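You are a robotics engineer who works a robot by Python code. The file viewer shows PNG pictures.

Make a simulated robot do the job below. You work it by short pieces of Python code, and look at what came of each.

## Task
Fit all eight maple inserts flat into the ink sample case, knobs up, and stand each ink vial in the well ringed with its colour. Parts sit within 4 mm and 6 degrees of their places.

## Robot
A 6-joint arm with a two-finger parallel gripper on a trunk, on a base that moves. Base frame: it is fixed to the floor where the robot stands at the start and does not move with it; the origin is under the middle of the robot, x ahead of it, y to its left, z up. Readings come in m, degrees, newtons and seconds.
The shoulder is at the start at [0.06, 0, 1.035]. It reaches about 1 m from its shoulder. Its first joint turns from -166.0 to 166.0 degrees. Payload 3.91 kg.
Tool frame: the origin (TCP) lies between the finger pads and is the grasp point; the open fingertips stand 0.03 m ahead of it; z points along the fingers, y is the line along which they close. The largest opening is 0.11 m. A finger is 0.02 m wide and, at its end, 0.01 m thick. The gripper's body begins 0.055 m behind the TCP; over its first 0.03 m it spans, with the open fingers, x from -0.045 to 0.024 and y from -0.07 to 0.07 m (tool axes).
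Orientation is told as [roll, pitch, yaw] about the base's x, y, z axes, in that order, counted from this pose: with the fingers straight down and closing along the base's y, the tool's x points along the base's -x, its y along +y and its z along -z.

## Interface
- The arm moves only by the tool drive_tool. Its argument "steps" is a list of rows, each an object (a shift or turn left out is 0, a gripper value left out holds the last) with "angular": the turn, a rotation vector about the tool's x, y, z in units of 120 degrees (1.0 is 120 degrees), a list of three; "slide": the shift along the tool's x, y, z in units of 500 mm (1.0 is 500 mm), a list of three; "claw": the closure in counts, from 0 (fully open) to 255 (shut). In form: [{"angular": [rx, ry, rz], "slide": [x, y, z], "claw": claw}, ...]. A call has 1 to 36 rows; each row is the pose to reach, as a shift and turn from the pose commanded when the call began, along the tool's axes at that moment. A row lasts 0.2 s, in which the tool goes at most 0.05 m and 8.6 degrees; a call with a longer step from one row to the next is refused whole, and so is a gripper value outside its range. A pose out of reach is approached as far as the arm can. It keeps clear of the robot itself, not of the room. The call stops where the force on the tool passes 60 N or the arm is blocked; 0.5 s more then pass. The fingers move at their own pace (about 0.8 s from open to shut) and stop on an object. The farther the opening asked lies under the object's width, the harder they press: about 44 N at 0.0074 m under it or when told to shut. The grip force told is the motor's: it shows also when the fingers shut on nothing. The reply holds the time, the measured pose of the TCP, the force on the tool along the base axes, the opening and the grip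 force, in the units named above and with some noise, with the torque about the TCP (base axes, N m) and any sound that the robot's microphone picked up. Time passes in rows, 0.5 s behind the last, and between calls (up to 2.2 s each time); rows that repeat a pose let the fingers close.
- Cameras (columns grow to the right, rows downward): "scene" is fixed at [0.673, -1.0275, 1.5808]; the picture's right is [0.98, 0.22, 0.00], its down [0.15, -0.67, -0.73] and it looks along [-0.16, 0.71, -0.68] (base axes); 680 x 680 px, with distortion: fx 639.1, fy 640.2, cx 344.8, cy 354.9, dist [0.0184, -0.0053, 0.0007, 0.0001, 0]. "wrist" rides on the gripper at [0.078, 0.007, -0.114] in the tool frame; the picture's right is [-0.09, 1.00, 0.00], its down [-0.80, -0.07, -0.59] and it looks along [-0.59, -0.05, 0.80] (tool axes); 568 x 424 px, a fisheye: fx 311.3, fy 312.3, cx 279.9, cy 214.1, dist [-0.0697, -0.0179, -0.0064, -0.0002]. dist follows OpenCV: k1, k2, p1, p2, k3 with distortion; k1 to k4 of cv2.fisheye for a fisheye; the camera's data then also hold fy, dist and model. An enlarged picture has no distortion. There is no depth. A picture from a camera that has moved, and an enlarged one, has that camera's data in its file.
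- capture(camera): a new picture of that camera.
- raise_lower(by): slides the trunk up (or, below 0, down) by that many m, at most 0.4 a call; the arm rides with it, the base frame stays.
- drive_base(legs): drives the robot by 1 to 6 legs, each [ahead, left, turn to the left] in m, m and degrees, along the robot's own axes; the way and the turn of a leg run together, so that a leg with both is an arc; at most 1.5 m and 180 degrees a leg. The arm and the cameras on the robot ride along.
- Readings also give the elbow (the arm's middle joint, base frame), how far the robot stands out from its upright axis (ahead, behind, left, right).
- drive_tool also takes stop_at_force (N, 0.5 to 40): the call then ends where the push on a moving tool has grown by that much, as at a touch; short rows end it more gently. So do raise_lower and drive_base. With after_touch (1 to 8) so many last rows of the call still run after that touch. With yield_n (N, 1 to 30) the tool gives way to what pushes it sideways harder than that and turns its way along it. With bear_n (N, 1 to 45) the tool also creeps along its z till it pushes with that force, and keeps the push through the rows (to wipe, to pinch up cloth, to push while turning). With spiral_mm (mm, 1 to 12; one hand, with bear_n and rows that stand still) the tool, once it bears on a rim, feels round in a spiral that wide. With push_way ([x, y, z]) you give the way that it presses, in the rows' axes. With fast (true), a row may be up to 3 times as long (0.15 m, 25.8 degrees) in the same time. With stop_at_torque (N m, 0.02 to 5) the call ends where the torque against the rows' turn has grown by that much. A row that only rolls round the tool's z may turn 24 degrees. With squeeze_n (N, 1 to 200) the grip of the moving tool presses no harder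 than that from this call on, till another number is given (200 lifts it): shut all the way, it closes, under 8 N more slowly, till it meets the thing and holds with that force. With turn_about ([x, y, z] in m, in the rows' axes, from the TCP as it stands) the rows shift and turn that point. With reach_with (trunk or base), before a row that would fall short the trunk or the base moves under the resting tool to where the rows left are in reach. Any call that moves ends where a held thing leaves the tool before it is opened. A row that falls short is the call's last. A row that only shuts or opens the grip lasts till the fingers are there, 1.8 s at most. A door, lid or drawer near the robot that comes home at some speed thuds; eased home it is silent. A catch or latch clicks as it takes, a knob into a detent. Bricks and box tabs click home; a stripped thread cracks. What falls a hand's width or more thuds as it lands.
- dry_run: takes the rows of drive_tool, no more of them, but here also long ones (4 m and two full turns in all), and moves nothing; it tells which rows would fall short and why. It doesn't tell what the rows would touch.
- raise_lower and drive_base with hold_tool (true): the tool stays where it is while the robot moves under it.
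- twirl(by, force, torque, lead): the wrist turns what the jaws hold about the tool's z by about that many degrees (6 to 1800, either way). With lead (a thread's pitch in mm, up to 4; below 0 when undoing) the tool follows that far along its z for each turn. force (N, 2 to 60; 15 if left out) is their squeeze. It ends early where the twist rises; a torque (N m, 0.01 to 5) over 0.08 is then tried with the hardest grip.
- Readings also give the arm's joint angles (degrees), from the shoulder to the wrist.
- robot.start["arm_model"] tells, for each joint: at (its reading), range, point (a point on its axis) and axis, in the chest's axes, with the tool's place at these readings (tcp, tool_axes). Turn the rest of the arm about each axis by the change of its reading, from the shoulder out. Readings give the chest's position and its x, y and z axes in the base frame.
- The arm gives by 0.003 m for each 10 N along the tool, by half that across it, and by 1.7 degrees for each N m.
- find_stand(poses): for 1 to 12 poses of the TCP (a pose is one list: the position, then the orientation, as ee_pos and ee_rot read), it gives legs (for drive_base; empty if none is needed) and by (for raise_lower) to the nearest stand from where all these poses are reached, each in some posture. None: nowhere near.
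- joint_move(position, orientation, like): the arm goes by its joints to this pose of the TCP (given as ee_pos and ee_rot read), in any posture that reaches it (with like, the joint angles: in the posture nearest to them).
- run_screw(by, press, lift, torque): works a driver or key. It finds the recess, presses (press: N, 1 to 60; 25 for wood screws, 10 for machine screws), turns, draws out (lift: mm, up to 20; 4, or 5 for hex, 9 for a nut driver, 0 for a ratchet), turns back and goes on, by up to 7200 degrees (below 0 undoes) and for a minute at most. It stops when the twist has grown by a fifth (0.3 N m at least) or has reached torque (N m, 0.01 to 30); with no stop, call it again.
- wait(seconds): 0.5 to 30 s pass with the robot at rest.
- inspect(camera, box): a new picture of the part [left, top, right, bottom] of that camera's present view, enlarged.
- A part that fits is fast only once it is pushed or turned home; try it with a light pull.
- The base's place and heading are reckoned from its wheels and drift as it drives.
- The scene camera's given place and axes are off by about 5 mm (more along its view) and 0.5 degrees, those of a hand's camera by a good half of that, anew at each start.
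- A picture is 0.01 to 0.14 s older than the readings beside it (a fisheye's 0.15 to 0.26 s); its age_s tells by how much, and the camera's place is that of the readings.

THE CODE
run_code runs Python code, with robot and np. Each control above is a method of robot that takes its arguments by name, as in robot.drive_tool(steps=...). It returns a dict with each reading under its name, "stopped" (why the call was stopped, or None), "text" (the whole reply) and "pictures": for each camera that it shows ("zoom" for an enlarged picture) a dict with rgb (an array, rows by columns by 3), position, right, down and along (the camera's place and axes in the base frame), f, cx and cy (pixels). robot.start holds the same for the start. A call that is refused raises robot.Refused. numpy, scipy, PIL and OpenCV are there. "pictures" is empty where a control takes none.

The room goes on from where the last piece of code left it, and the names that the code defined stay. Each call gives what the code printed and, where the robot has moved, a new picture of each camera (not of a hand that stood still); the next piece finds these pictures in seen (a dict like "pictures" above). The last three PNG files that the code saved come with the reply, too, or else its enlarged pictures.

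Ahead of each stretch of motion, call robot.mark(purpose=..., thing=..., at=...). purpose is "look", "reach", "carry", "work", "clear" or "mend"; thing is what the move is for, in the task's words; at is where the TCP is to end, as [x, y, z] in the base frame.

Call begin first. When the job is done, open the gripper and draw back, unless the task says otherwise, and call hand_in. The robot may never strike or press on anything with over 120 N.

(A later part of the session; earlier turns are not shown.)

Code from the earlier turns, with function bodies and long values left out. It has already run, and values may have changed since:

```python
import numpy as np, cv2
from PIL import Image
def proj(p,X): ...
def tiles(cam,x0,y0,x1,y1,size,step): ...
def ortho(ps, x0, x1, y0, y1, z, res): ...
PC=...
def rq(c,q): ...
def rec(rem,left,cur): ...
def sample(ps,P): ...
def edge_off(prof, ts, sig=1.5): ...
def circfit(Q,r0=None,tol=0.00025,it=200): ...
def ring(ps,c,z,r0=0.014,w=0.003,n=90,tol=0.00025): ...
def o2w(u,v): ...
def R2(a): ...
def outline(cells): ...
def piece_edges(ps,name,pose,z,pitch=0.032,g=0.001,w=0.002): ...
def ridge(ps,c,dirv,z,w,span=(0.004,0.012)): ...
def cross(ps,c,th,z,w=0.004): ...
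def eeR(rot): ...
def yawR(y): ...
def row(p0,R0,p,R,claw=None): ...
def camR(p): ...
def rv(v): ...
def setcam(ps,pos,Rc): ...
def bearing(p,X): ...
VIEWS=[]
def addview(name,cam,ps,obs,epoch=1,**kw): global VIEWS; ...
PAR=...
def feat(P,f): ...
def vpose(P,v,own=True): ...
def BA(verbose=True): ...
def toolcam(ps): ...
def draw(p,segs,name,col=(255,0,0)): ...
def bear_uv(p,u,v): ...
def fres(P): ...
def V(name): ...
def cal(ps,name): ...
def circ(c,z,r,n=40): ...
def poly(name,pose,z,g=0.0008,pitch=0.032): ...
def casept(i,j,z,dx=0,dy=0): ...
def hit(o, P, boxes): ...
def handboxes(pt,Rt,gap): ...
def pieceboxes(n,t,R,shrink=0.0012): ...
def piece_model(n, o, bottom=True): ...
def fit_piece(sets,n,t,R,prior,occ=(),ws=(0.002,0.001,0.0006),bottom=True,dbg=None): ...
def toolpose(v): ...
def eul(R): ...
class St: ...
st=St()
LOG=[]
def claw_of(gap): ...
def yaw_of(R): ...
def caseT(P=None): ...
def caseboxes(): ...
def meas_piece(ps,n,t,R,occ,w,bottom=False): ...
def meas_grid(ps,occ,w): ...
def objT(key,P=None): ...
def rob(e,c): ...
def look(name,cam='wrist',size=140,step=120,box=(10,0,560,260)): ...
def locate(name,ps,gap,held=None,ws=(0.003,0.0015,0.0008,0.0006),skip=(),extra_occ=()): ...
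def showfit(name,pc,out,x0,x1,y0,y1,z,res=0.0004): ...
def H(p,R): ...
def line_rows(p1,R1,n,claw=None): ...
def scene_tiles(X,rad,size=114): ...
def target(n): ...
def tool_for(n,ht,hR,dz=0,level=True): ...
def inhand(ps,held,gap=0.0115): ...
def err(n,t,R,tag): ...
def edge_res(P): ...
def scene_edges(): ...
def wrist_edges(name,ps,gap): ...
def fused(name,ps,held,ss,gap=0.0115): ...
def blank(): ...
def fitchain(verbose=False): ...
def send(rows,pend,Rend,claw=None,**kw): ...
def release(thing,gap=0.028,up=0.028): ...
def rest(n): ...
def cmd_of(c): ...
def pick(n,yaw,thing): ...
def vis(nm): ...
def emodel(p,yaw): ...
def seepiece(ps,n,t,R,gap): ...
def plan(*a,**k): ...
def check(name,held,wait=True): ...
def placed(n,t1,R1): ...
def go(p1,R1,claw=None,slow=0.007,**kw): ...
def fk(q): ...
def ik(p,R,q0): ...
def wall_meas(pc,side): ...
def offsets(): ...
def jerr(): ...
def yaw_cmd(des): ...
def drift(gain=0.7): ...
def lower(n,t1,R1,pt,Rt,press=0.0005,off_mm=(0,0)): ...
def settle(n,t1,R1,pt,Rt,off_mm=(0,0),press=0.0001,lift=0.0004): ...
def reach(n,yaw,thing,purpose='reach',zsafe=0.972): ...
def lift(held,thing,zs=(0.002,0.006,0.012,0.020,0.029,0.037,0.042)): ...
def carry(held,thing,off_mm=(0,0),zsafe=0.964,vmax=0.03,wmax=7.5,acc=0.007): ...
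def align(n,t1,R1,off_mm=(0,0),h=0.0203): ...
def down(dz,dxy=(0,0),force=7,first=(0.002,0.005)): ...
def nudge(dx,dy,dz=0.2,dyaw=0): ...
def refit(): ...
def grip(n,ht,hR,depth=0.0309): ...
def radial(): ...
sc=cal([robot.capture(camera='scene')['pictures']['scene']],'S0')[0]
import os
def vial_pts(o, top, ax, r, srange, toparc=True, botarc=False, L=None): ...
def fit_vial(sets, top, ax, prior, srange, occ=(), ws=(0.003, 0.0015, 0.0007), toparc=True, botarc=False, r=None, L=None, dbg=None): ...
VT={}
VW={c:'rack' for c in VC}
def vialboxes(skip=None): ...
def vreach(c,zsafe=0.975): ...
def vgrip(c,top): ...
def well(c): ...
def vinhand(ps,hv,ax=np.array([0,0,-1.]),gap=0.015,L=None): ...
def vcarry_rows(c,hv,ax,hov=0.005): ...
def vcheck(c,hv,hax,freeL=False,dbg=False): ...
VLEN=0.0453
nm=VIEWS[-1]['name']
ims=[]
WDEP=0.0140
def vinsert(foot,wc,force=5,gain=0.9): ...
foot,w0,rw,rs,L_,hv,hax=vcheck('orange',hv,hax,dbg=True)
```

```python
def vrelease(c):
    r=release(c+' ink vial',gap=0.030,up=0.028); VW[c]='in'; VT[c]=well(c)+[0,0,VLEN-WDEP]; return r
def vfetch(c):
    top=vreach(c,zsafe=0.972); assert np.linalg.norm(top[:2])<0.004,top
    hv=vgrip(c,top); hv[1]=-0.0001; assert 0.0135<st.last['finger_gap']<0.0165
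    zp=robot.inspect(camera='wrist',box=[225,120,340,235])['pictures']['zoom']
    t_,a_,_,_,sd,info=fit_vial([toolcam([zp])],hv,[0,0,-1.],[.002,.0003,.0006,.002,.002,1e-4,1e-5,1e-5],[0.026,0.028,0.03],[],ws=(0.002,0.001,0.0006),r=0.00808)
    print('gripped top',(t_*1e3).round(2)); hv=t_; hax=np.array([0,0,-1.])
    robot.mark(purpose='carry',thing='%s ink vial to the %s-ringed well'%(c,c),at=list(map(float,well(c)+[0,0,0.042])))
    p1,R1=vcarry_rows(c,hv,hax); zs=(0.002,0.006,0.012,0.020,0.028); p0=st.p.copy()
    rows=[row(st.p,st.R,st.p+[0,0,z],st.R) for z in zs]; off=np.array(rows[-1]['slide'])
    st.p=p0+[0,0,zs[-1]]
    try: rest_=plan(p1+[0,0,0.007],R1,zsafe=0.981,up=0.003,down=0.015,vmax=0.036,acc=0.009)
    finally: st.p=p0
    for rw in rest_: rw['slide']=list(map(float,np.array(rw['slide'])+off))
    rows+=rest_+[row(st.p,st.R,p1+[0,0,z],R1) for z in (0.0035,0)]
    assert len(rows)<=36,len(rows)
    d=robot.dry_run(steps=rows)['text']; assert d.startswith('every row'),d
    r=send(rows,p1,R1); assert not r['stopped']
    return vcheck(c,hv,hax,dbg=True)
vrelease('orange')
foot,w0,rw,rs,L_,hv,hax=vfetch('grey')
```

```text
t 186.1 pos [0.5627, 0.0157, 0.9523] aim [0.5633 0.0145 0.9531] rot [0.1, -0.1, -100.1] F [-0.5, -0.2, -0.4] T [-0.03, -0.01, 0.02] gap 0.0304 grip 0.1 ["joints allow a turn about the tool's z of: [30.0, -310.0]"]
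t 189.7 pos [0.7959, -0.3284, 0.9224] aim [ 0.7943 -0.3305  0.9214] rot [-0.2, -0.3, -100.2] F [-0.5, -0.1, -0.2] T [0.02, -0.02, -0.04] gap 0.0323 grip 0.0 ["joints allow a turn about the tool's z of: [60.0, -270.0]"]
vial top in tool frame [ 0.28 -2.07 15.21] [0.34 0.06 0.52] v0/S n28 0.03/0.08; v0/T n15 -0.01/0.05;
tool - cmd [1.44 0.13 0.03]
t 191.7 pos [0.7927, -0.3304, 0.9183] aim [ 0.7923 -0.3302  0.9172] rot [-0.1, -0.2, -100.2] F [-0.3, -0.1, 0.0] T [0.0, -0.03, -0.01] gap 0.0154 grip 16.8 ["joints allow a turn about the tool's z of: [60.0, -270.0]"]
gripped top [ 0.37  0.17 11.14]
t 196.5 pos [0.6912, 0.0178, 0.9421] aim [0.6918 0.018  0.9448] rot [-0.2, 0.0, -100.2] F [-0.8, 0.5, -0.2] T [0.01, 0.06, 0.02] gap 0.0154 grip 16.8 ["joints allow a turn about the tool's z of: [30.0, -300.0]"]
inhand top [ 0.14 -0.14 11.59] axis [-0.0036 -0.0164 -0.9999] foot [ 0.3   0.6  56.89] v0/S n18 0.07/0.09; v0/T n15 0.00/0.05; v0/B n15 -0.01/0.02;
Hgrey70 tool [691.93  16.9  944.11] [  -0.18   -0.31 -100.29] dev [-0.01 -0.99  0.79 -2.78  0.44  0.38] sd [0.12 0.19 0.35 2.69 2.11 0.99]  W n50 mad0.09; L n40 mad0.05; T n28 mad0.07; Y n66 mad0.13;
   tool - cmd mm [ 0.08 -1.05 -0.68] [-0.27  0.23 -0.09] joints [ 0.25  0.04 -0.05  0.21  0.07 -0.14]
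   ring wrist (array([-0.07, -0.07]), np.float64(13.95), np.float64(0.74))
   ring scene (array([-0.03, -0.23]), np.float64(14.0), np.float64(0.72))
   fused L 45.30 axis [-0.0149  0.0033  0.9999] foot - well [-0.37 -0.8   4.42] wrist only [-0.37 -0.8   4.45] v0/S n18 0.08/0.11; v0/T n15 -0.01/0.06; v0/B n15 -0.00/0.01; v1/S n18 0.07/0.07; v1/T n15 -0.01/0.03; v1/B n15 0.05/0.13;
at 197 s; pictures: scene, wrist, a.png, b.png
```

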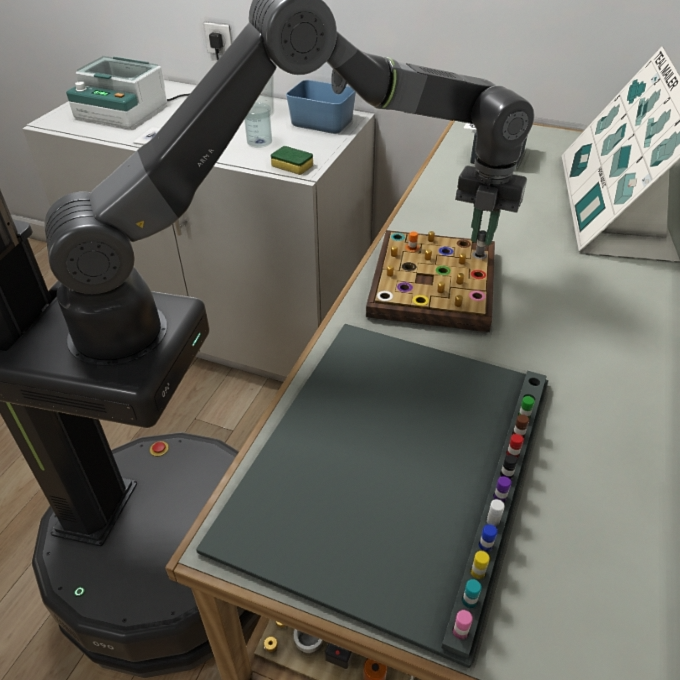

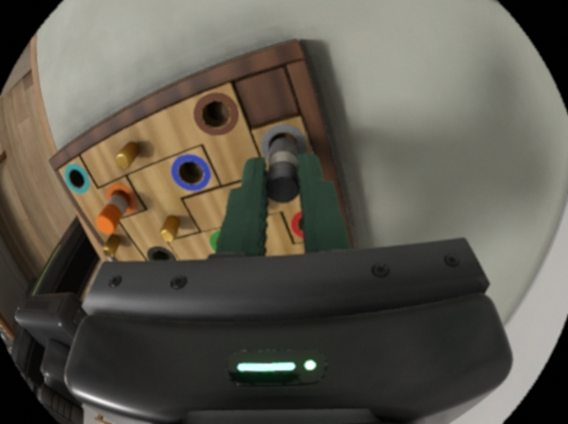

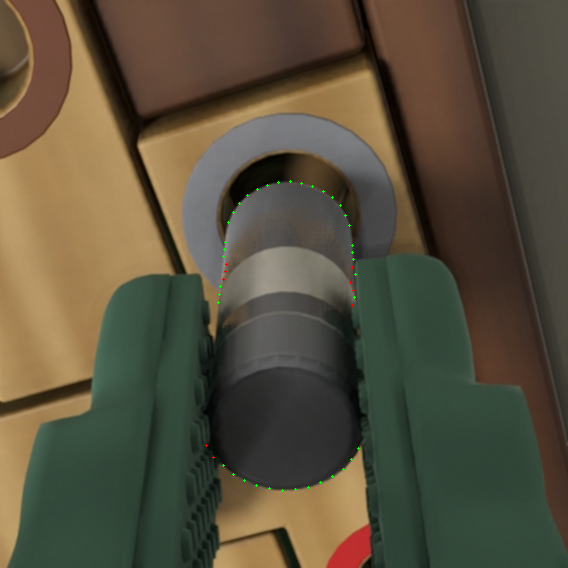

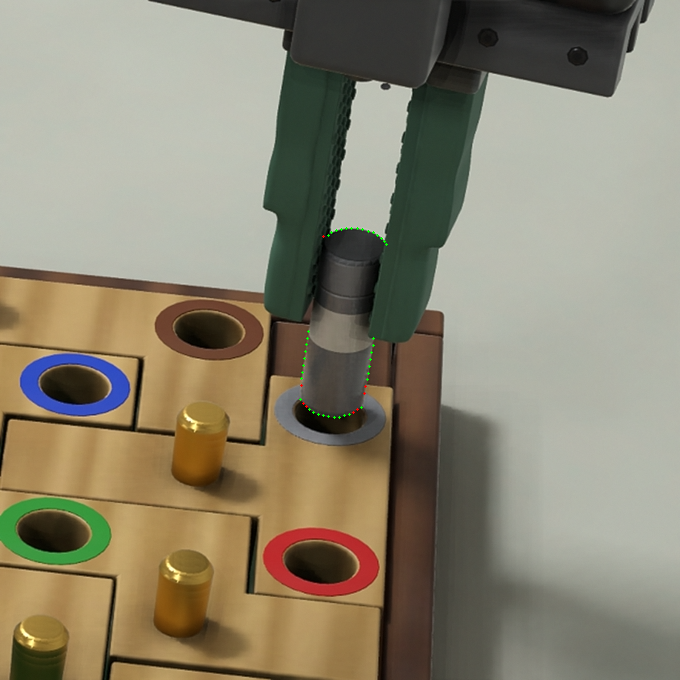

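```python
def wcentre(w0,rw,rs):
    g=[(x[0],w) for x,w in((rw,2),(rs,1)) if x is not None and x[2]>0.35 and abs(x[1]-0.014)<0.0002 and np.linalg.norm(x[0]-w0)<0.0025]
    return np.average([a for a,_ in g],axis=0,weights=[w for _,w in g]) if g else w0
def vseated(c,hv):
    # depth from the vial's cap in the hand and the hand's own travel
    zp=robot.inspect(camera='wrist',box=[225,105,340,220])['pictures']['zoom']
    t_,*_=fit_vial([toolcam([zp])],hv,[0,0,-1.],[.0002,.0003,.004,.002,.002,1e-4,1e-5,1e-5],[0.026],[],ws=(0.002,0.001,0.0006),r=0.00808)
    Image.fromarray(zp['rgb']).save('a.png')
    w0=well(c); uv=proj(sc,w0+[0,0,0.02])[0]; Image.fromarray(robot.inspect(camera='scene',box=[int(uv[0]-45),int(uv[1]-45),int(uv[0]+45),int(uv[1]+45)])['pictures']['zoom']['rgb']).save('b.png')
    depth=w0[2]-(st.last['ee_pos'][2]+0.001-t_[2]-VLEN)
    print('cap moved in hand',((t_-hv)*1e3).round(2),'depth about %.1f'%(depth*1e3))
    return (not st.last['stopped']) and abs(t_[2]-hv[2])<0.0015 and depth>0.011
r=vinsert(foot,wcentre(w0,rw,rs),gain=0.8); ok=vseated('grey',hv); print(ok)
```

```text
t 198.9 pos [0.6918, 0.0192, 0.9266] aim [0.6921 0.0185 0.9264] rot [-0.2, 0.0, -100.2] F [0.2, 0.2, 0.4] T [0.0, -0.02, -0.02] gap 0.0154 grip 16.4 ["joints allow a turn about the tool's z of: [30.0, -300.0]"]
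cap moved in hand [-0.    0.04  0.03] depth about 12.1
True
at 199 s; pictures: scene, wrist, a.png, b.png
```

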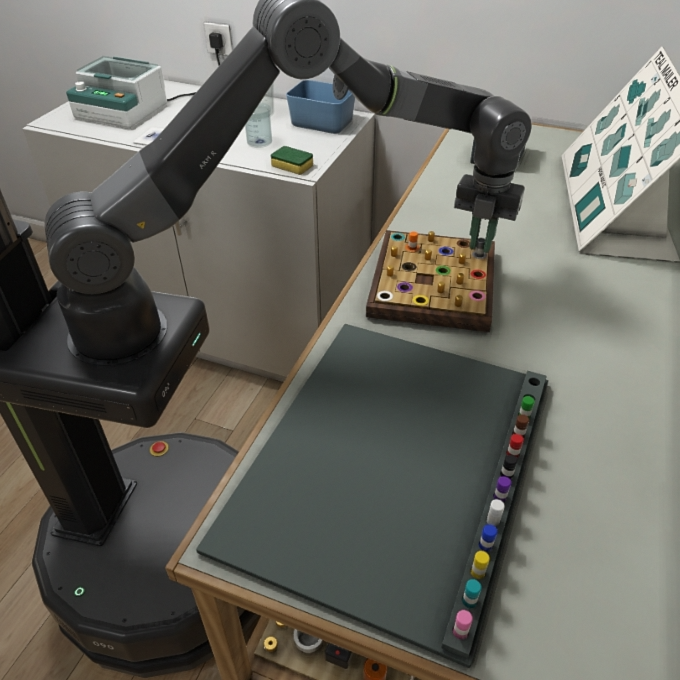

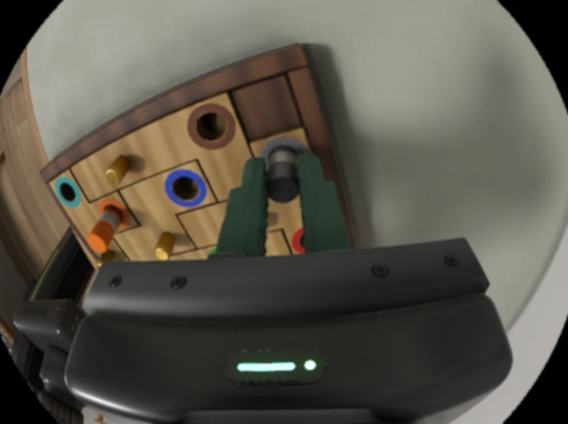

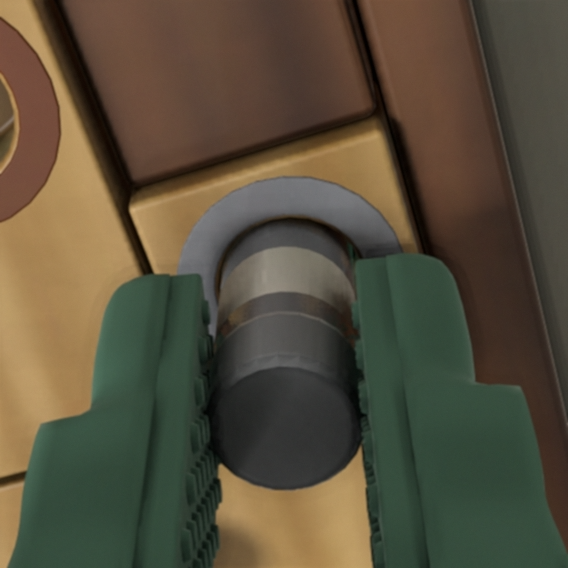

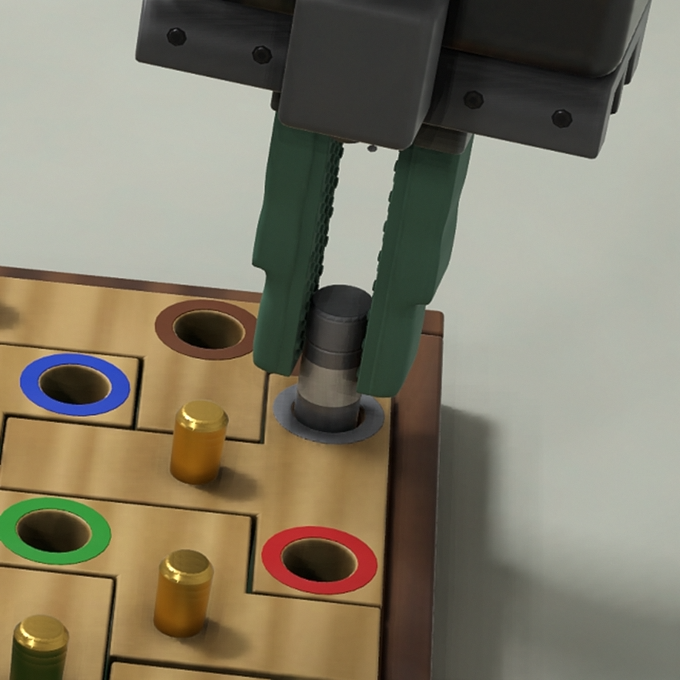

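```python
def remap():
    ss=scene_tiles(casept(3,3.5,0.885),0.11); out=''
    for n in PC:
        k=('in',n); t,R=objT(k)
        occ=vialboxes()+[b for m in PC if m!=n for b in pieceboxes(m,*objT(('in',m)))]
        pts=[]
        for c,ij in PC[n]['wells'].items():
            w=well(c); g=ring(ss,w,w[2],0.0139,w=0.0018,n=120,tol=0.0002)
            if g is not None and g[2]>0.5 and abs(g[1]-0.014)<0.00015 and np.linalg.norm(g[0]-w)<0.002: pts.append((w[:2],g[0][:2]))
        if not pts: out+=' %s:-'%n; continue
        a=np.array([p[0] for p in pts]); b=np.array([p[1] for p in pts]); da=0
        if len(pts)==2: u=a[1]-a[0]; v=b[1]-b[0]; da=np.arctan2(u[0]*v[1]-u[1]*v[0],u@v)
        if len(pts)==2 or len(PC[n]['wells'])==1 or np.linalg.norm(a-b)>0.0002:
            PAR[k]=np.r_[b.mean(0)+R2(da)@(PAR[k][:2]-a.mean(0)),PAR[k][2]+da]
        out+=' %s:%s'%(n,((b-a).mean(0)*1e3).round(1))
    print('shifts',out)
_vreach=vreach
def vreach(c,zsafe=0.975):
    top=_vreach(c,zsafe); remap(); return top
def vial(c):
    global foot,w0,rw,rs,L_,hv,hax
    foot,w0,rw,rs,L_,hv,hax=vfetch(c); wc=wcentre(w0,rw,rs)
    assert np.linalg.norm((foot-wc)[:2])<0.0025 and abs(hax[2])>0.999
    r=vinsert(foot,wc,gain=0.85); ok=vseated(c,hv); print('seated',ok); return ok
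vrelease('grey'); ok=vial('green')
```

```text
t 200.5 pos [0.6916, 0.0197, 0.9534] aim [0.6921 0.0185 0.9544] rot [-0.2, -0.1, -100.2] F [-0.1, -0.6, 0.1] T [0.02, 0.03, 0.02] gap 0.0301 grip 0.1 ["joints allow a turn about the tool's z of: [30.0, -300.0]"]
t 204.6 pos [0.7877, -0.3657, 0.9203] aim [ 0.7866 -0.3676  0.9212] rot [-0.2, -0.2, -100.1] F [-0.4, 0.0, -0.5] T [0.03, -0.01, -0.01] gap 0.0325 grip 0.0 ["joints allow a turn about the tool's z of: [70.0, -270.0]"]
vial top in tool frame [-0.79 -0.3  15.  ] [0.34 0.06 0.51] v0/S n28 -0.00/0.04; v0/T n15 0.04/0.16;
tool - cmd [ 0.92  1.34 -0.  ]
shifts  W:[ 0.1 -0.1] U:[0.  0.1] N:[ 0. -0.] F:[ 0.1 -0.1] P:- L:[ 0.1 -0.1] T:[-0.5  0.5] Y:[-0.   0.1]
t 206.6 pos [0.7881, -0.3662, 0.9153] aim [ 0.7866 -0.3676  0.9172] rot [0.0, -0.1, -100.0] F [-0.7, -0.3, 0.2] T [0.01, -0.01, 0.02] gap 0.0154 grip 16.6 ["joints allow a turn about the tool's z of: [70.0, -270.0]"]
gripped top [-1.45 -0.12 10.95]
t 211.9 pos [0.6307, -0.0456, 0.9422] aim [ 0.631  -0.0461  0.9442] rot [-0.1, -0.2, -100.0] F [-0.1, -0.1, 0.6] T [-0.01, 0.03, -0.02] gap 0.0154 grip 16.6 ["joints allow a turn about the tool's z of: [30.0, -300.0]"]
inhand top [-1.62  0.02 11.33] axis [-0.0042  0.0115 -0.9999] foot [-1.43 -0.5  56.63] v0/S n18 0.04/0.08; v0/T n15 -0.01/0.05; v0/B n15 -0.04/0.07;
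Hgreen75 tool [630.48 -46.73 943.79] [  -0.21   -0.3  -100.3 ] dev [ 0.62 -1.66  0.51  0.74  0.35  0.44] sd [0.14 0.14 0.1  2.03 1.89 0.52]  W n80 mad0.10; N n15 mad0.03; P n40 mad0.12; L n25 mad0.08; T n66 mad0.10; Y n68 mad0.06;
   tool - cmd mm [-0.48 -0.6  -0.42] [-0.25  0.26 -0.1 ] joints [ 0.04  0.02  0.04 -0.09  0.1   0.07]
   ring wrist (array([ 0.05, -0.03]), np.float64(13.94), np.float64(0.71))
   ring scene (array([-0.06,  0.15]), np.float64(13.95), np.float64(0.81))
   fused L 45.30 axis [0.0159 0.0022 0.9999] foot - well [-1.28  0.23  5.18] wrist only [-1.34 -0.1   4.41] v0/S n18 0.08/0.24; v0/T n15 0.01/0.07; v0/B n15 -0.00/0.07; v1/S n18 0.20/0.22; v1/T n13 0.01/0.04; v1/B n15 0.04/0.17;
STOPPED stopped in row 7: the force on the tool changed by as much as was asked; the commanded pose now lies on the row's line, as far along as the tool got
t 214.6 pos [0.6331, -0.046, 0.9247] aim [ 0.6331 -0.046   0.9247] rot [-0.1, -0.2, -100.0] F [0.0, 0.3, 0.9] T [0.01, 0.05, -0.03] gap 0.0154 grip 17.0 ["joints allow a turn about the tool's z of: [40.0, -300.0]", "stopped in row 7: the force on the tool changed by as much as was asked; the commanded pose now lies on the row's line, as far along as the tool got"]
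cap moved in hand [ 0.01 -0.05 -0.01] depth about 13.7
seated False
at 215 s; pictures: scene, wrist, a.png, b.png
```

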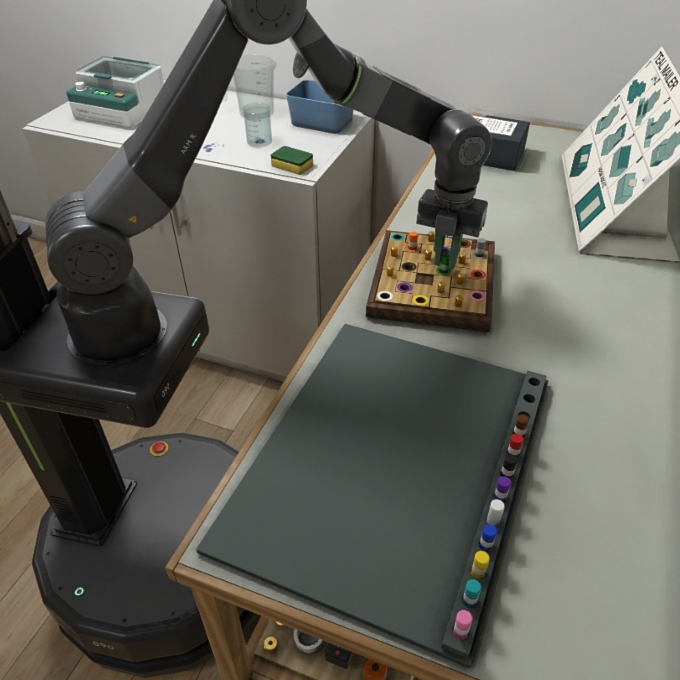

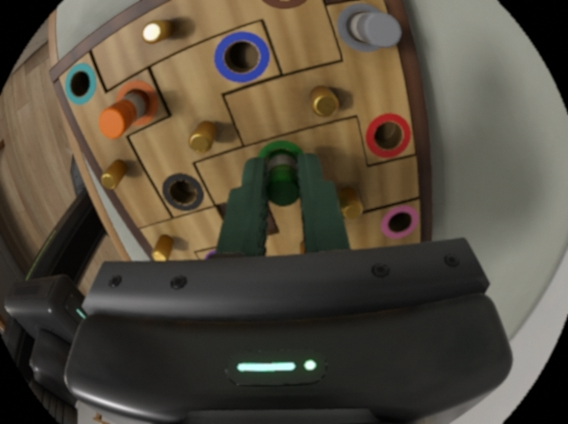

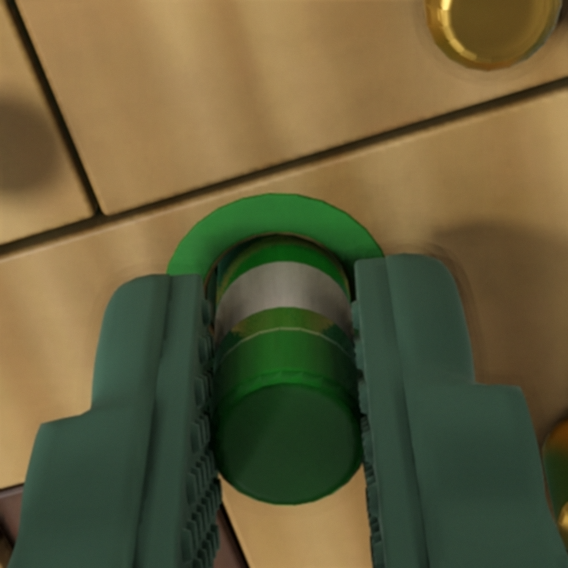

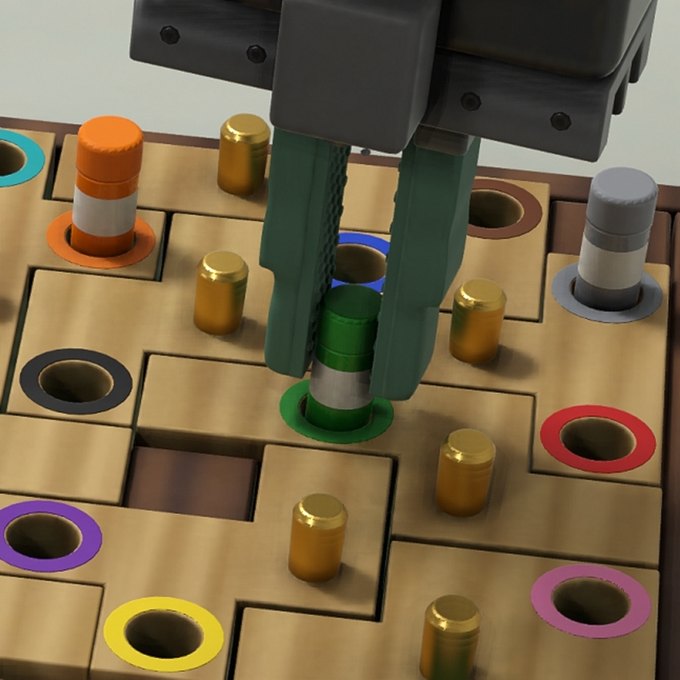

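```python
wc=wcentre(w0,rw,rs); pprev,Rprev=LOG[-2][0],LOG[-2][1]
st.p=np.r_[pprev[:2]+(wc-foot)[:2]*0.85,0.9254]; st.R=Rprev.copy(); st.cid-=1
def vinsert(foot,wc,force=5,gain=0.9):
    dxy=(wc-foot)[:2]*gain; h=foot[2]-wc[2]; assert np.linalg.norm(dxy)<0.004 and 0.0003<h<0.009,(dxy,h)
    zs=([h*0.3] if h>0.003 else [])+[max(h-0.0015,0.0002),h+0.0005,h+0.0025,h+0.006,h+0.010,h+0.0133]
    rows=[row(st.p,st.R,st.p+np.r_[dxy,-z],st.R) for z in zs]
    p0,R0,cid,z0=st.p.copy(),st.R.copy(),st.cid,st.last['ee_pos'][2]
    r=send(rows,st.p+np.r_[dxy,-zs[-1]],st.R.copy(),stop_at_force=force)
    if r['stopped'] and "row's line" in r['stopped']:
        st.p=p0+np.r_[dxy,max(r['ee_pos'][2]-z0,-zs[-1])]; st.R=R0; st.cid=cid
    return r
def vseated(c,hv):
    zp=robot.inspect(camera='wrist',box=[225,105,340,220])['pictures']['zoom']
    t_,*_=fit_vial([toolcam([zp])],hv,[0,0,-1.],[.0002,.0003,.004,.002,.002,1e-4,1e-5,1e-5],[0.026],[],ws=(0.002,0.001,0.0006),r=0.00808)
    Image.fromarray(zp['rgb']).save('a.png')
    w0=well(c); uv=proj(sc,w0+[0,0,0.02])[0]; Image.fromarray(robot.inspect(camera='scene',box=[int(uv[0]-45),int(uv[1]-45),int(uv[0]+45),int(uv[1]+45)])['pictures']['zoom']['rgb']).save('b.png')
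    depth=w0[2]-(st.last['ee_pos'][2]+0.001-t_[2]-VLEN)
    print('cap moved in hand',((t_-hv)*1e3).round(2),'depth about %.1f'%(depth*1e3))
    return abs(t_[2]-hv[2])<0.0015 and depth>0.0105
vrelease('green'); ok=vial('brown')
```

```text
t 216.2 pos [0.6332, -0.0465, 0.9528] aim [ 0.6321 -0.0463  0.9534] rot [-0.1, -0.2, -100.0] F [-1.0, -0.1, -1.5] T [0.0, -0.01, -0.01] gap 0.0303 grip 0.0 ["joints allow a turn about the tool's z of: [40.0, -300.0]"]
t 220.5 pos [0.78, -0.4047, 0.9208] aim [ 0.7796 -0.4054  0.9211] rot [-0.2, -0.1, -100.0] F [0.1, -0.2, 0.3] T [0.0, -0.01, 0.03] gap 0.0323 grip 0.1 ["joints allow a turn about the tool's z of: [70.0, -270.0]"]
vial top in tool frame [ 0.35  1.03 15.04] [0.35 0.06 0.53] v0/S n28 0.01/0.06; v0/T n15 0.01/0.16;
tool - cmd [-0.32  0.96  0.1 ]
shifts  W:[-0.  0.] U:[-0. -0.] N:[0.9 0.1] F:[ 0.1 -0.1] P:- L:- T:[-0.   0.2] Y:[-0.  0.]
t 222.7 pos [0.7818, -0.4053, 0.9179] aim [ 0.7806 -0.4056  0.9171] rot [-0.2, 0.0, -100.0] F [-0.5, -0.2, 0.1] T [-0.02, 0.01, -0.01] gap 0.0152 grip 16.9 ["joints allow a turn about the tool's z of: [70.0, -270.0]"]
gripped top [ 0.61 -0.01 11.27]
t 228.7 pos [0.6585, 0.0488, 0.946] aim [0.6588 0.049  0.9449] rot [-0.2, 0.0, -100.0] F [-0.2, 0.3, 0.1] T [-0.01, 0.02, 0.01] gap 0.0152 grip 17.2 ["joints allow a turn about the tool's z of: [30.0, -310.0]"]
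inhand top [ 0.19 -0.02 12.01] axis [ 0.0024  0.0033 -1.    ] foot [ 0.08 -0.17 57.31] v0/S n18 0.08/0.09; v0/T n15 0.01/0.04; v0/B n15 -0.03/0.06;
Hbrown80 tool [659.16  47.82 946.67] [  -0.2    -0.26 -100.15] dev [ 0.45 -1.58  0.8  -2.58  0.51 -0.87] sd [0.25 0.26 0.37 3.66 2.98 1.57]  L n17 mad0.04; T n27 mad0.05; Y n65 mad0.08;
   tool - cmd mm [ 0.32 -1.23  1.73] [-0.22  0.24  0.05] joints [ 0.31 -0.16 -0.08  0.21  0.29 -0.3 ]
   ring wrist (array([0.06, 0.02]), np.float64(13.93), np.float64(0.78))
   ring scene (array([ 0.02, -0.03]), np.float64(13.95), np.float64(0.81))
   fused L 45.30 axis [0.0084 0.0056 0.9999] foot - well [-0.75 -0.98  6.68] wrist only [-0.73 -1.02  6.59] v0/S n18 0.09/0.11; v0/T n15 0.01/0.04; v0/B n15 -0.04/0.06; v1/S n18 0.26/0.26; v1/T n14 -0.01/0.02; v1/B n15 0.15/0.26;
t 231.1 pos [0.6591, 0.0506, 0.925] aim [0.6595 0.0499 0.925 ] rot [-0.2, 0.0, -100.0] F [-0.5, -0.7, 2.4] T [0.04, 0.02, 0.03] gap 0.0152 grip 16.7 ["joints allow a turn about the tool's z of: [30.0, -310.0]"]
cap moved in hand [ 0.02 -0.   -0.04] depth about 14.0
seated True
at 231 s; pictures: scene, wrist, a.png, b.png
```

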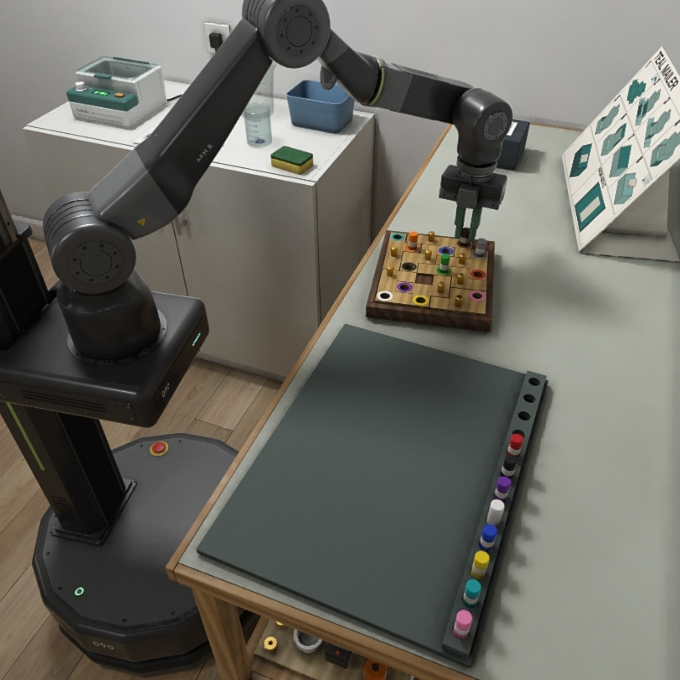

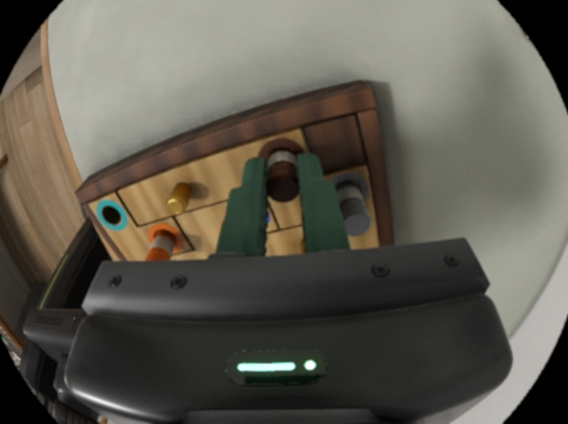

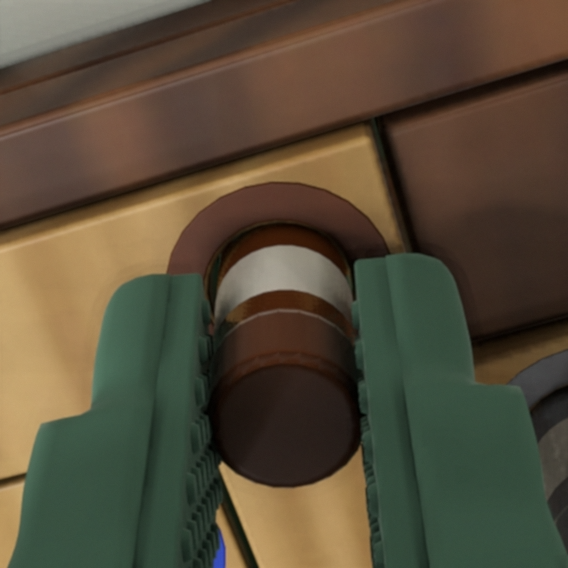

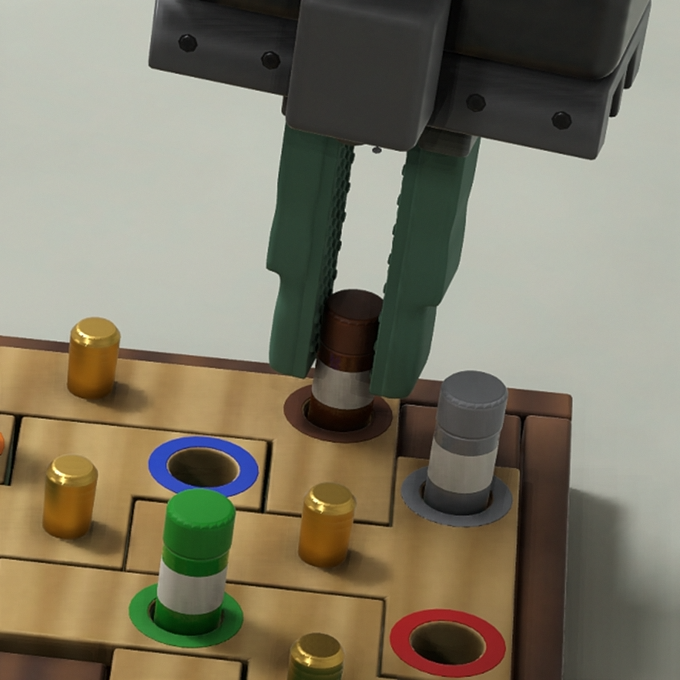

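```python
vrelease('brown'); ok=vial('red')
```

```text
t 232.8 pos [0.6605, 0.05, 0.9524] aim [0.6595 0.0499 0.953 ] rot [-0.2, -0.1, -100.0] F [-0.1, -0.5, 0.2] T [-0.03, 0.01, 0.0] gap 0.0303 grip 0.0 ["joints allow a turn about the tool's z of: [30.0, -310.0]"]
t 237.4 pos [0.7732, -0.4423, 0.9238] aim [ 0.773  -0.4428  0.921 ] rot [-0.3, -0.1, -99.9] F [-0.5, 0.2, 0.4] T [0.03, -0.01, 0.03] gap 0.0323 grip 0.2 ["joints allow a turn about the tool's z of: [70.0, -260.0]"]
vial top in tool frame [ 1.39  1.21 16.23] [0.35 0.06 0.54] v0/S n28 0.09/0.09; v0/T n15 0.00/0.05;
tool - cmd [-1.12  0.09  1.39]
shifts  W:[0.1 0.1] U:[ 0. -0.] N:[ 0. -0.] F:[ 0.1 -0.1] P:- L:- T:[0.  0.1] Y:[0. 0.]
t 239.6 pos [0.7734, -0.442, 0.9183] aim [ 0.7742 -0.443   0.9158] rot [-0.3, 0.1, -100.1] F [-0.2, 0.8, -0.6] T [0.02, 0.01, -0.05] gap 0.0155 grip 16.2 ["joints allow a turn about the tool's z of: [70.0, -260.0]"]
gripped top [ 0.6   0.02 11.2 ]
t 245.3 pos [0.6948, -0.0457, 0.946] aim [ 0.6948 -0.0458  0.9445] rot [-0.3, 0.0, -100.1] F [-0.6, -0.3, 0.4] T [0.0, -0.02, 0.01] gap 0.0152 grip 16.9 ["joints allow a turn about the tool's z of: [40.0, -300.0]"]
inhand top [ 0.35 -0.02 11.76] axis [ 0.0032 -0.0019 -1.    ] foot [ 0.2   0.07 57.06] v0/S n18 0.03/0.11; v0/T n15 0.02/0.04; v0/B n15 -0.02/0.05;
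Hred85 tool [694.59 -46.89 945.62] [  -0.38   -0.15 -100.29] dev [ 0.25 -1.68  1.48 -2.51  1.23 -1.49] sd [0.11 0.14 0.25 1.66 1.78 0.65]  W n80 mad0.12; N n25 mad0.05; F n11 mad0.13; P n12 mad0.15; L n26 mad0.09; T n41 mad0.08; Y n69 mad0.06;
   tool - cmd mm [-0.23 -1.12  1.16] [-0.08  0.4  -0.09] joints [ 0.23  0.03 -0.37  0.2   0.5  -0.22]
   ring wrist (array([0.01, 0.17]), np.float64(13.92), np.float64(0.78))
   ring scene (array([-0.02,  0.12]), np.float64(13.95), np.float64(0.83))
   fused L 45.30 axis [0.0041 0.0032 1.    ] foot - well [-0.46 -0.82  5.92] wrist only [-0.49 -0.93  5.79] v0/S n18 0.05/0.11; v0/T n14 0.03/0.06; v0/B n15 0.01/0.03; v1/S n18 0.20/0.21; v1/T n15 0.06/0.08; v1/B n15 0.13/0.13;
t 247.5 pos [0.695, -0.0447, 0.9246] aim [ 0.6952 -0.0449  0.9252] rot [-0.3, 0.0, -100.1] F [-1.8, -0.2, 0.0] T [0.04, 0.05, 0.03] gap 0.0152 grip 16.7 ["joints allow a turn about the tool's z of: [40.0, -300.0]"]
cap moved in hand [-0.01 -0.01 -0.02] depth about 14.2
seated True
at 248 s; pictures: scene, wrist, a.png, b.png
```

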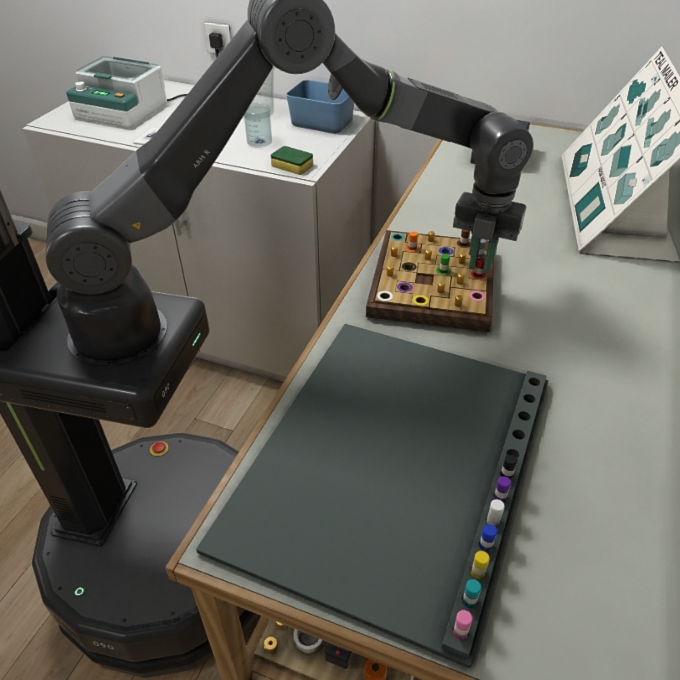

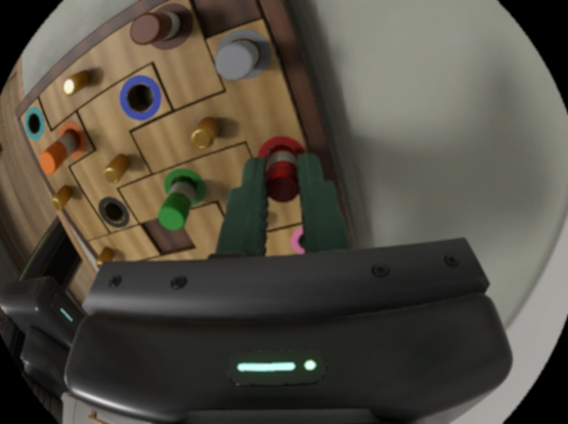

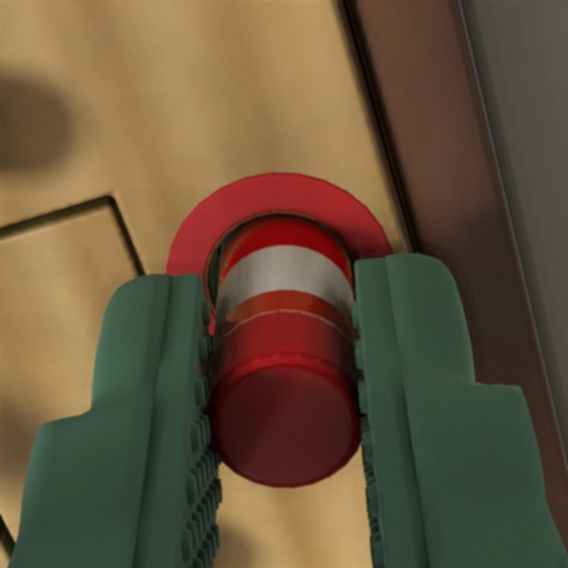

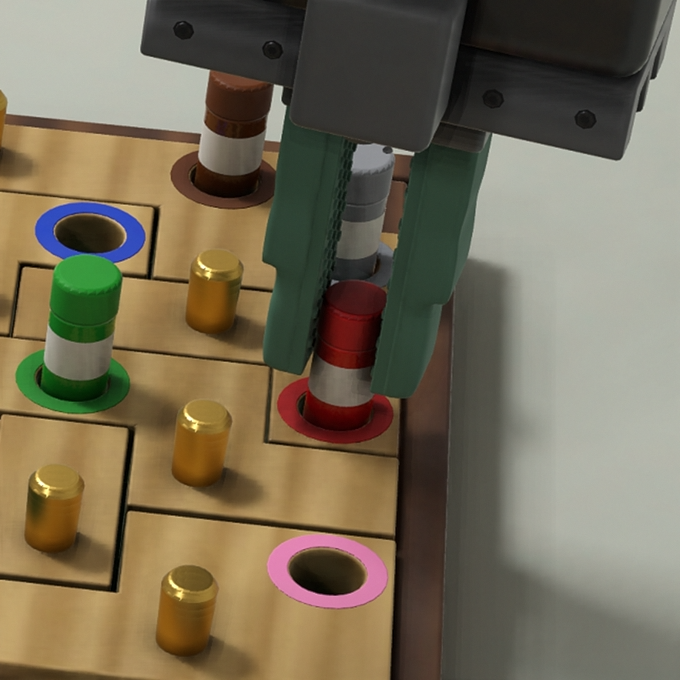

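```python
vrelease('red'); ok=vial('black')
```

```text
t 249.1 pos [0.6959, -0.0455, 0.9531] aim [ 0.6952 -0.0449  0.9532] rot [-0.3, 0.0, -100.1] F [-0.2, 0.5, 0.9] T [-0.01, 0.0, 0.04] gap 0.0301 grip 0.0 ["joints allow a turn about the tool's z of: [40.0, -300.0]"]
t 253.6 pos [0.7672, -0.4796, 0.9223] aim [ 0.7671 -0.4797  0.9205] rot [0.0, 0.1, -99.9] F [0.9, 0.1, 0.4] T [0.03, 0.0, -0.01] gap 0.0322 grip 0.0 ["joints allow a turn about the tool's z of: [80.0, -260.0]"]
vial top in tool frame [ 1.54 -0.34 15.71] [0.34 0.06 0.53] v0/S n28 0.04/0.08; v0/T n15 0.00/0.02;
tool - cmd [-0.19 -0.64  1.45]
shifts  W:[0.1 0.1] U:[-0. -0.] N:- F:[ 0.1 -0.1] P:- L:- T:- Y:-
t 255.7 pos [0.7686, -0.4789, 0.9174] aim [ 0.7673 -0.4782  0.9158] rot [-0.2, 0.2, -100.0] F [-0.2, -0.1, 0.7] T [0.01, 0.0, 0.0] gap 0.0153 grip 16.9 ["joints allow a turn about the tool's z of: [80.0, -260.0]"]
gripped top [ 0.16 -0.09 11.11]
t 261.6 pos [0.5657, -0.049, 0.9422] aim [ 0.5676 -0.05    0.9441] rot [-0.2, 0.2, -100.0] F [-0.7, 0.3, 0.2] T [0.0, -0.01, -0.02] gap 0.0153 grip 17.1 ["joints allow a turn about the tool's z of: [30.0, -310.0]"]
inhand top [-0.27  0.04 11.67] axis [ 0.0152  0.0112 -0.9998] foot [-0.95 -0.47 56.96] v0/S n18 0.08/0.22; v0/T n15 0.01/0.05; v0/B n15 0.03/0.16;
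Hblack90 tool [567.43 -50.88 944.05] [  -0.35    0.02 -100.23] dev [ 0.57 -2.41  0.74  1.65  1.38 -1.69] sd [0.14 0.12 0.16 1.53 1.8  0.51]  W n57 mad0.10; N n25 mad0.09; F n19 mad0.17; P n40 mad0.15; L n26 mad0.20; T n54 mad0.10; Y n65 mad0.05;
   tool - cmd mm [-0.12 -0.83 -0.02] [ 0.08  0.34 -0.03] joints [ 0.25 -0.03 -0.07  0.31  0.15 -0.35]
   ring wrist (array([0.18, 0.06]), np.float64(13.88), np.float64(0.77))
   ring scene (array([0.14, 0.19]), np.float64(13.93), np.float64(0.82))
   fused L 45.30 axis [0.0201 0.0076 0.9998] foot - well [-1.11 -0.76  4.72] wrist only [-1.17 -1.12  4.32] v0/S n17 0.10/0.15; v0/T n15 0.04/0.04; v0/B n15 0.19/0.23; v1/S n18 0.23/0.24; v1/T n12 0.11/0.12; v1/B n14 0.28/0.28;
t 263.9 pos [0.5699, -0.0498, 0.925] aim [ 0.5686 -0.0493  0.926 ] rot [-0.3, 0.2, -100.0] F [-0.1, -0.7, -0.1] T [-0.01, 0.03, -0.03] gap 0.0153 grip 17.0 ["joints allow a turn about the tool's z of: [30.0, -310.0]"]
cap moved in hand [ 0.01 -0.06 -0.14] depth about 13.6
seated True
at 264 s; pictures: scene, wrist, a.png, b.png
```

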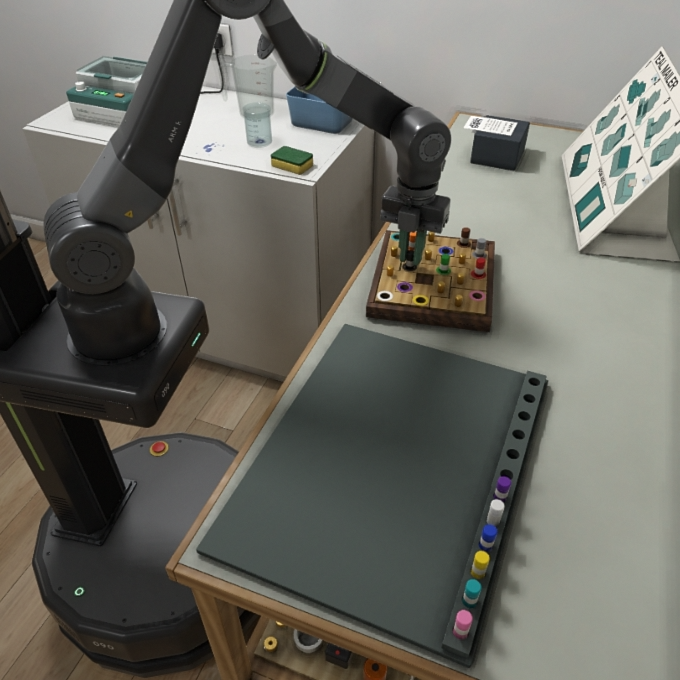

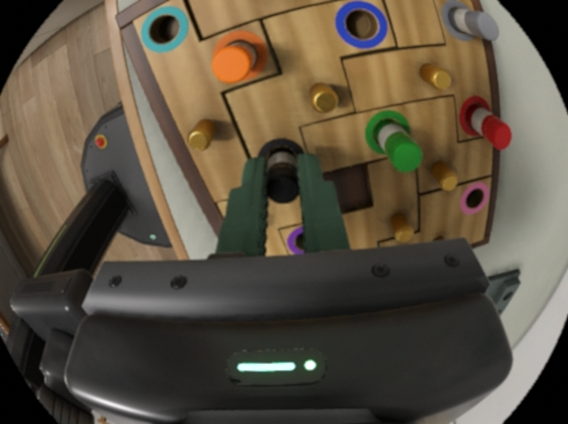

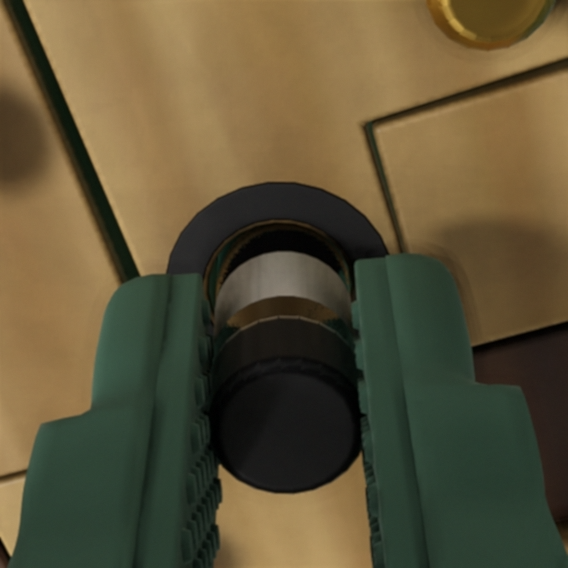

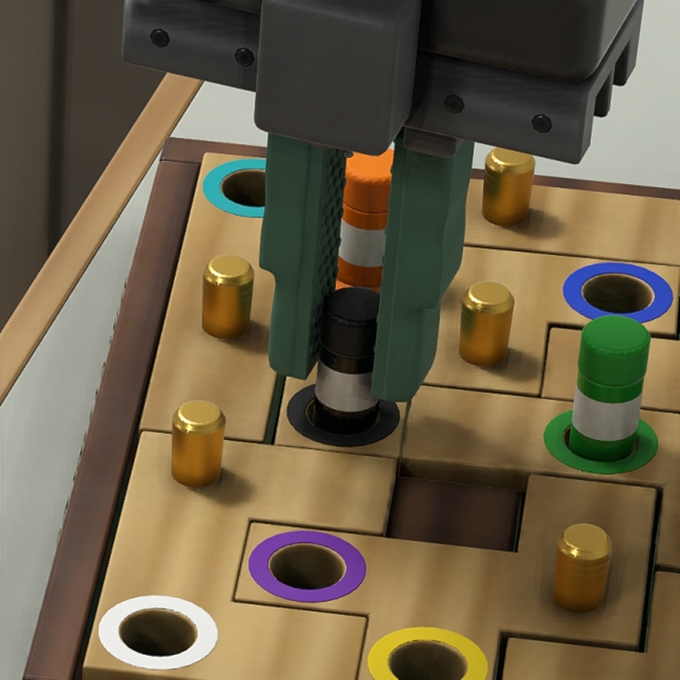

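```python
vrelease('black'); ok=vial('purple')
```

```text
t 265.6 pos [0.5691, -0.0508, 0.954] aim [ 0.5686 -0.0493  0.954 ] rot [-0.3, 0.1, -100.0] F [1.3, 0.0, -0.4] T [0.04, 0.0, -0.02] gap 0.0302 grip 0.1 ["joints allow a turn about the tool's z of: [30.0, -310.0]"]
t 270.4 pos [0.7613, -0.5159, 0.9219] aim [ 0.7601 -0.5165  0.9202] rot [0.0, -0.2, -99.8] F [-0.2, 0.0, 0.3] T [0.03, -0.01, 0.04] gap 0.0322 grip 0.1 ["joints allow a turn about the tool's z of: [80.0, -260.0]"]
vial top in tool frame [-0.52 -0.3  14.98] [0.35 0.06 0.53] v0/S n28 0.01/0.07; v0/T n15 -0.01/0.08;
tool - cmd [0.28 0.96 0.98]
shifts  W:- U:[ 0. -0.] N:- F:[ 0.1 -0.1] P:- L:- T:- Y:-
t 272.7 pos [0.7611, -0.5164, 0.9176] aim [ 0.7601 -0.5165  0.9162] rot [0.1, 0.1, -99.7] F [0.6, 0.5, 0.0] T [0.04, 0.0, -0.02] gap 0.015 grip 17.1 ["joints allow a turn about the tool's z of: [80.0, -260.0]"]
gripped top [-0.68 -0.07 11.17]
t 278.6 pos [0.5693, -0.1136, 0.9443] aim [ 0.5701 -0.1132  0.9441] rot [-0.4, -0.2, -99.9] F [-1.1, 0.8, -0.1] T [-0.03, 0.0, 0.02] gap 0.015 grip 17.0 ["joints allow a turn about the tool's z of: [40.0, -300.0]"]
inhand top [-0.98 -0.07 11.47] axis [ 0.0045 -0.0154 -0.9999] foot [-1.18  0.63 56.76] v0/S n18 0.05/0.15; v0/T n15 0.00/0.04; v0/B n15 -0.02/0.06;
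Hpurple95 tool [ 570.6  -114.62  944.64] [  -0.37   -0.2  -100.07] dev [-0.6  -0.32  0.65  2.02 -0.69 -1.28] sd [0.15 0.15 0.2  1.64 1.64 0.52]  W n34 mad0.27; N n27 mad0.11; F n42 mad0.14; P n40 mad0.12; L n11 mad0.09; T n53 mad0.09; Y n55 mad0.05;
   tool - cmd mm [ 0.47 -1.37  0.59] [-0.13  0.4   0.13] joints [ 0.24 -0.03 -0.22  0.1   0.51 -0.33]
   ring wrist (array([ 0.25, -0.09]), np.float64(13.88), np.float64(0.73))
   ring scene (array([ 0.12, -0.12]), np.float64(13.96), np.float64(0.82))
   fused L 45.30 axis [-0.0083  0.0086  0.9999] foot - well [ 0.85 -1.88  5.13] wrist only [ 0.87 -1.91  5.11] v0/S n17 0.09/0.13; v0/T n15 0.03/0.04; v0/B n15 0.01/0.03; v1/S n17 0.23/0.23; v1/T n13 0.03/0.10; v1/B n15 0.07/0.07;
t 280.9 pos [0.5696, -0.1124, 0.9265] aim [ 0.5696 -0.1117  0.9256] rot [-0.4, -0.2, -99.8] F [0.9, 0.1, 0.4] T [0.01, -0.04, -0.02] gap 0.015 grip 16.7 ["joints allow a turn about the tool's z of: [40.0, -300.0]"]
cap moved in hand [-0.01  0.02 -0.  ] depth about 12.0
seated True
at 281 s; pictures: scene, wrist, a.png, b.png
```

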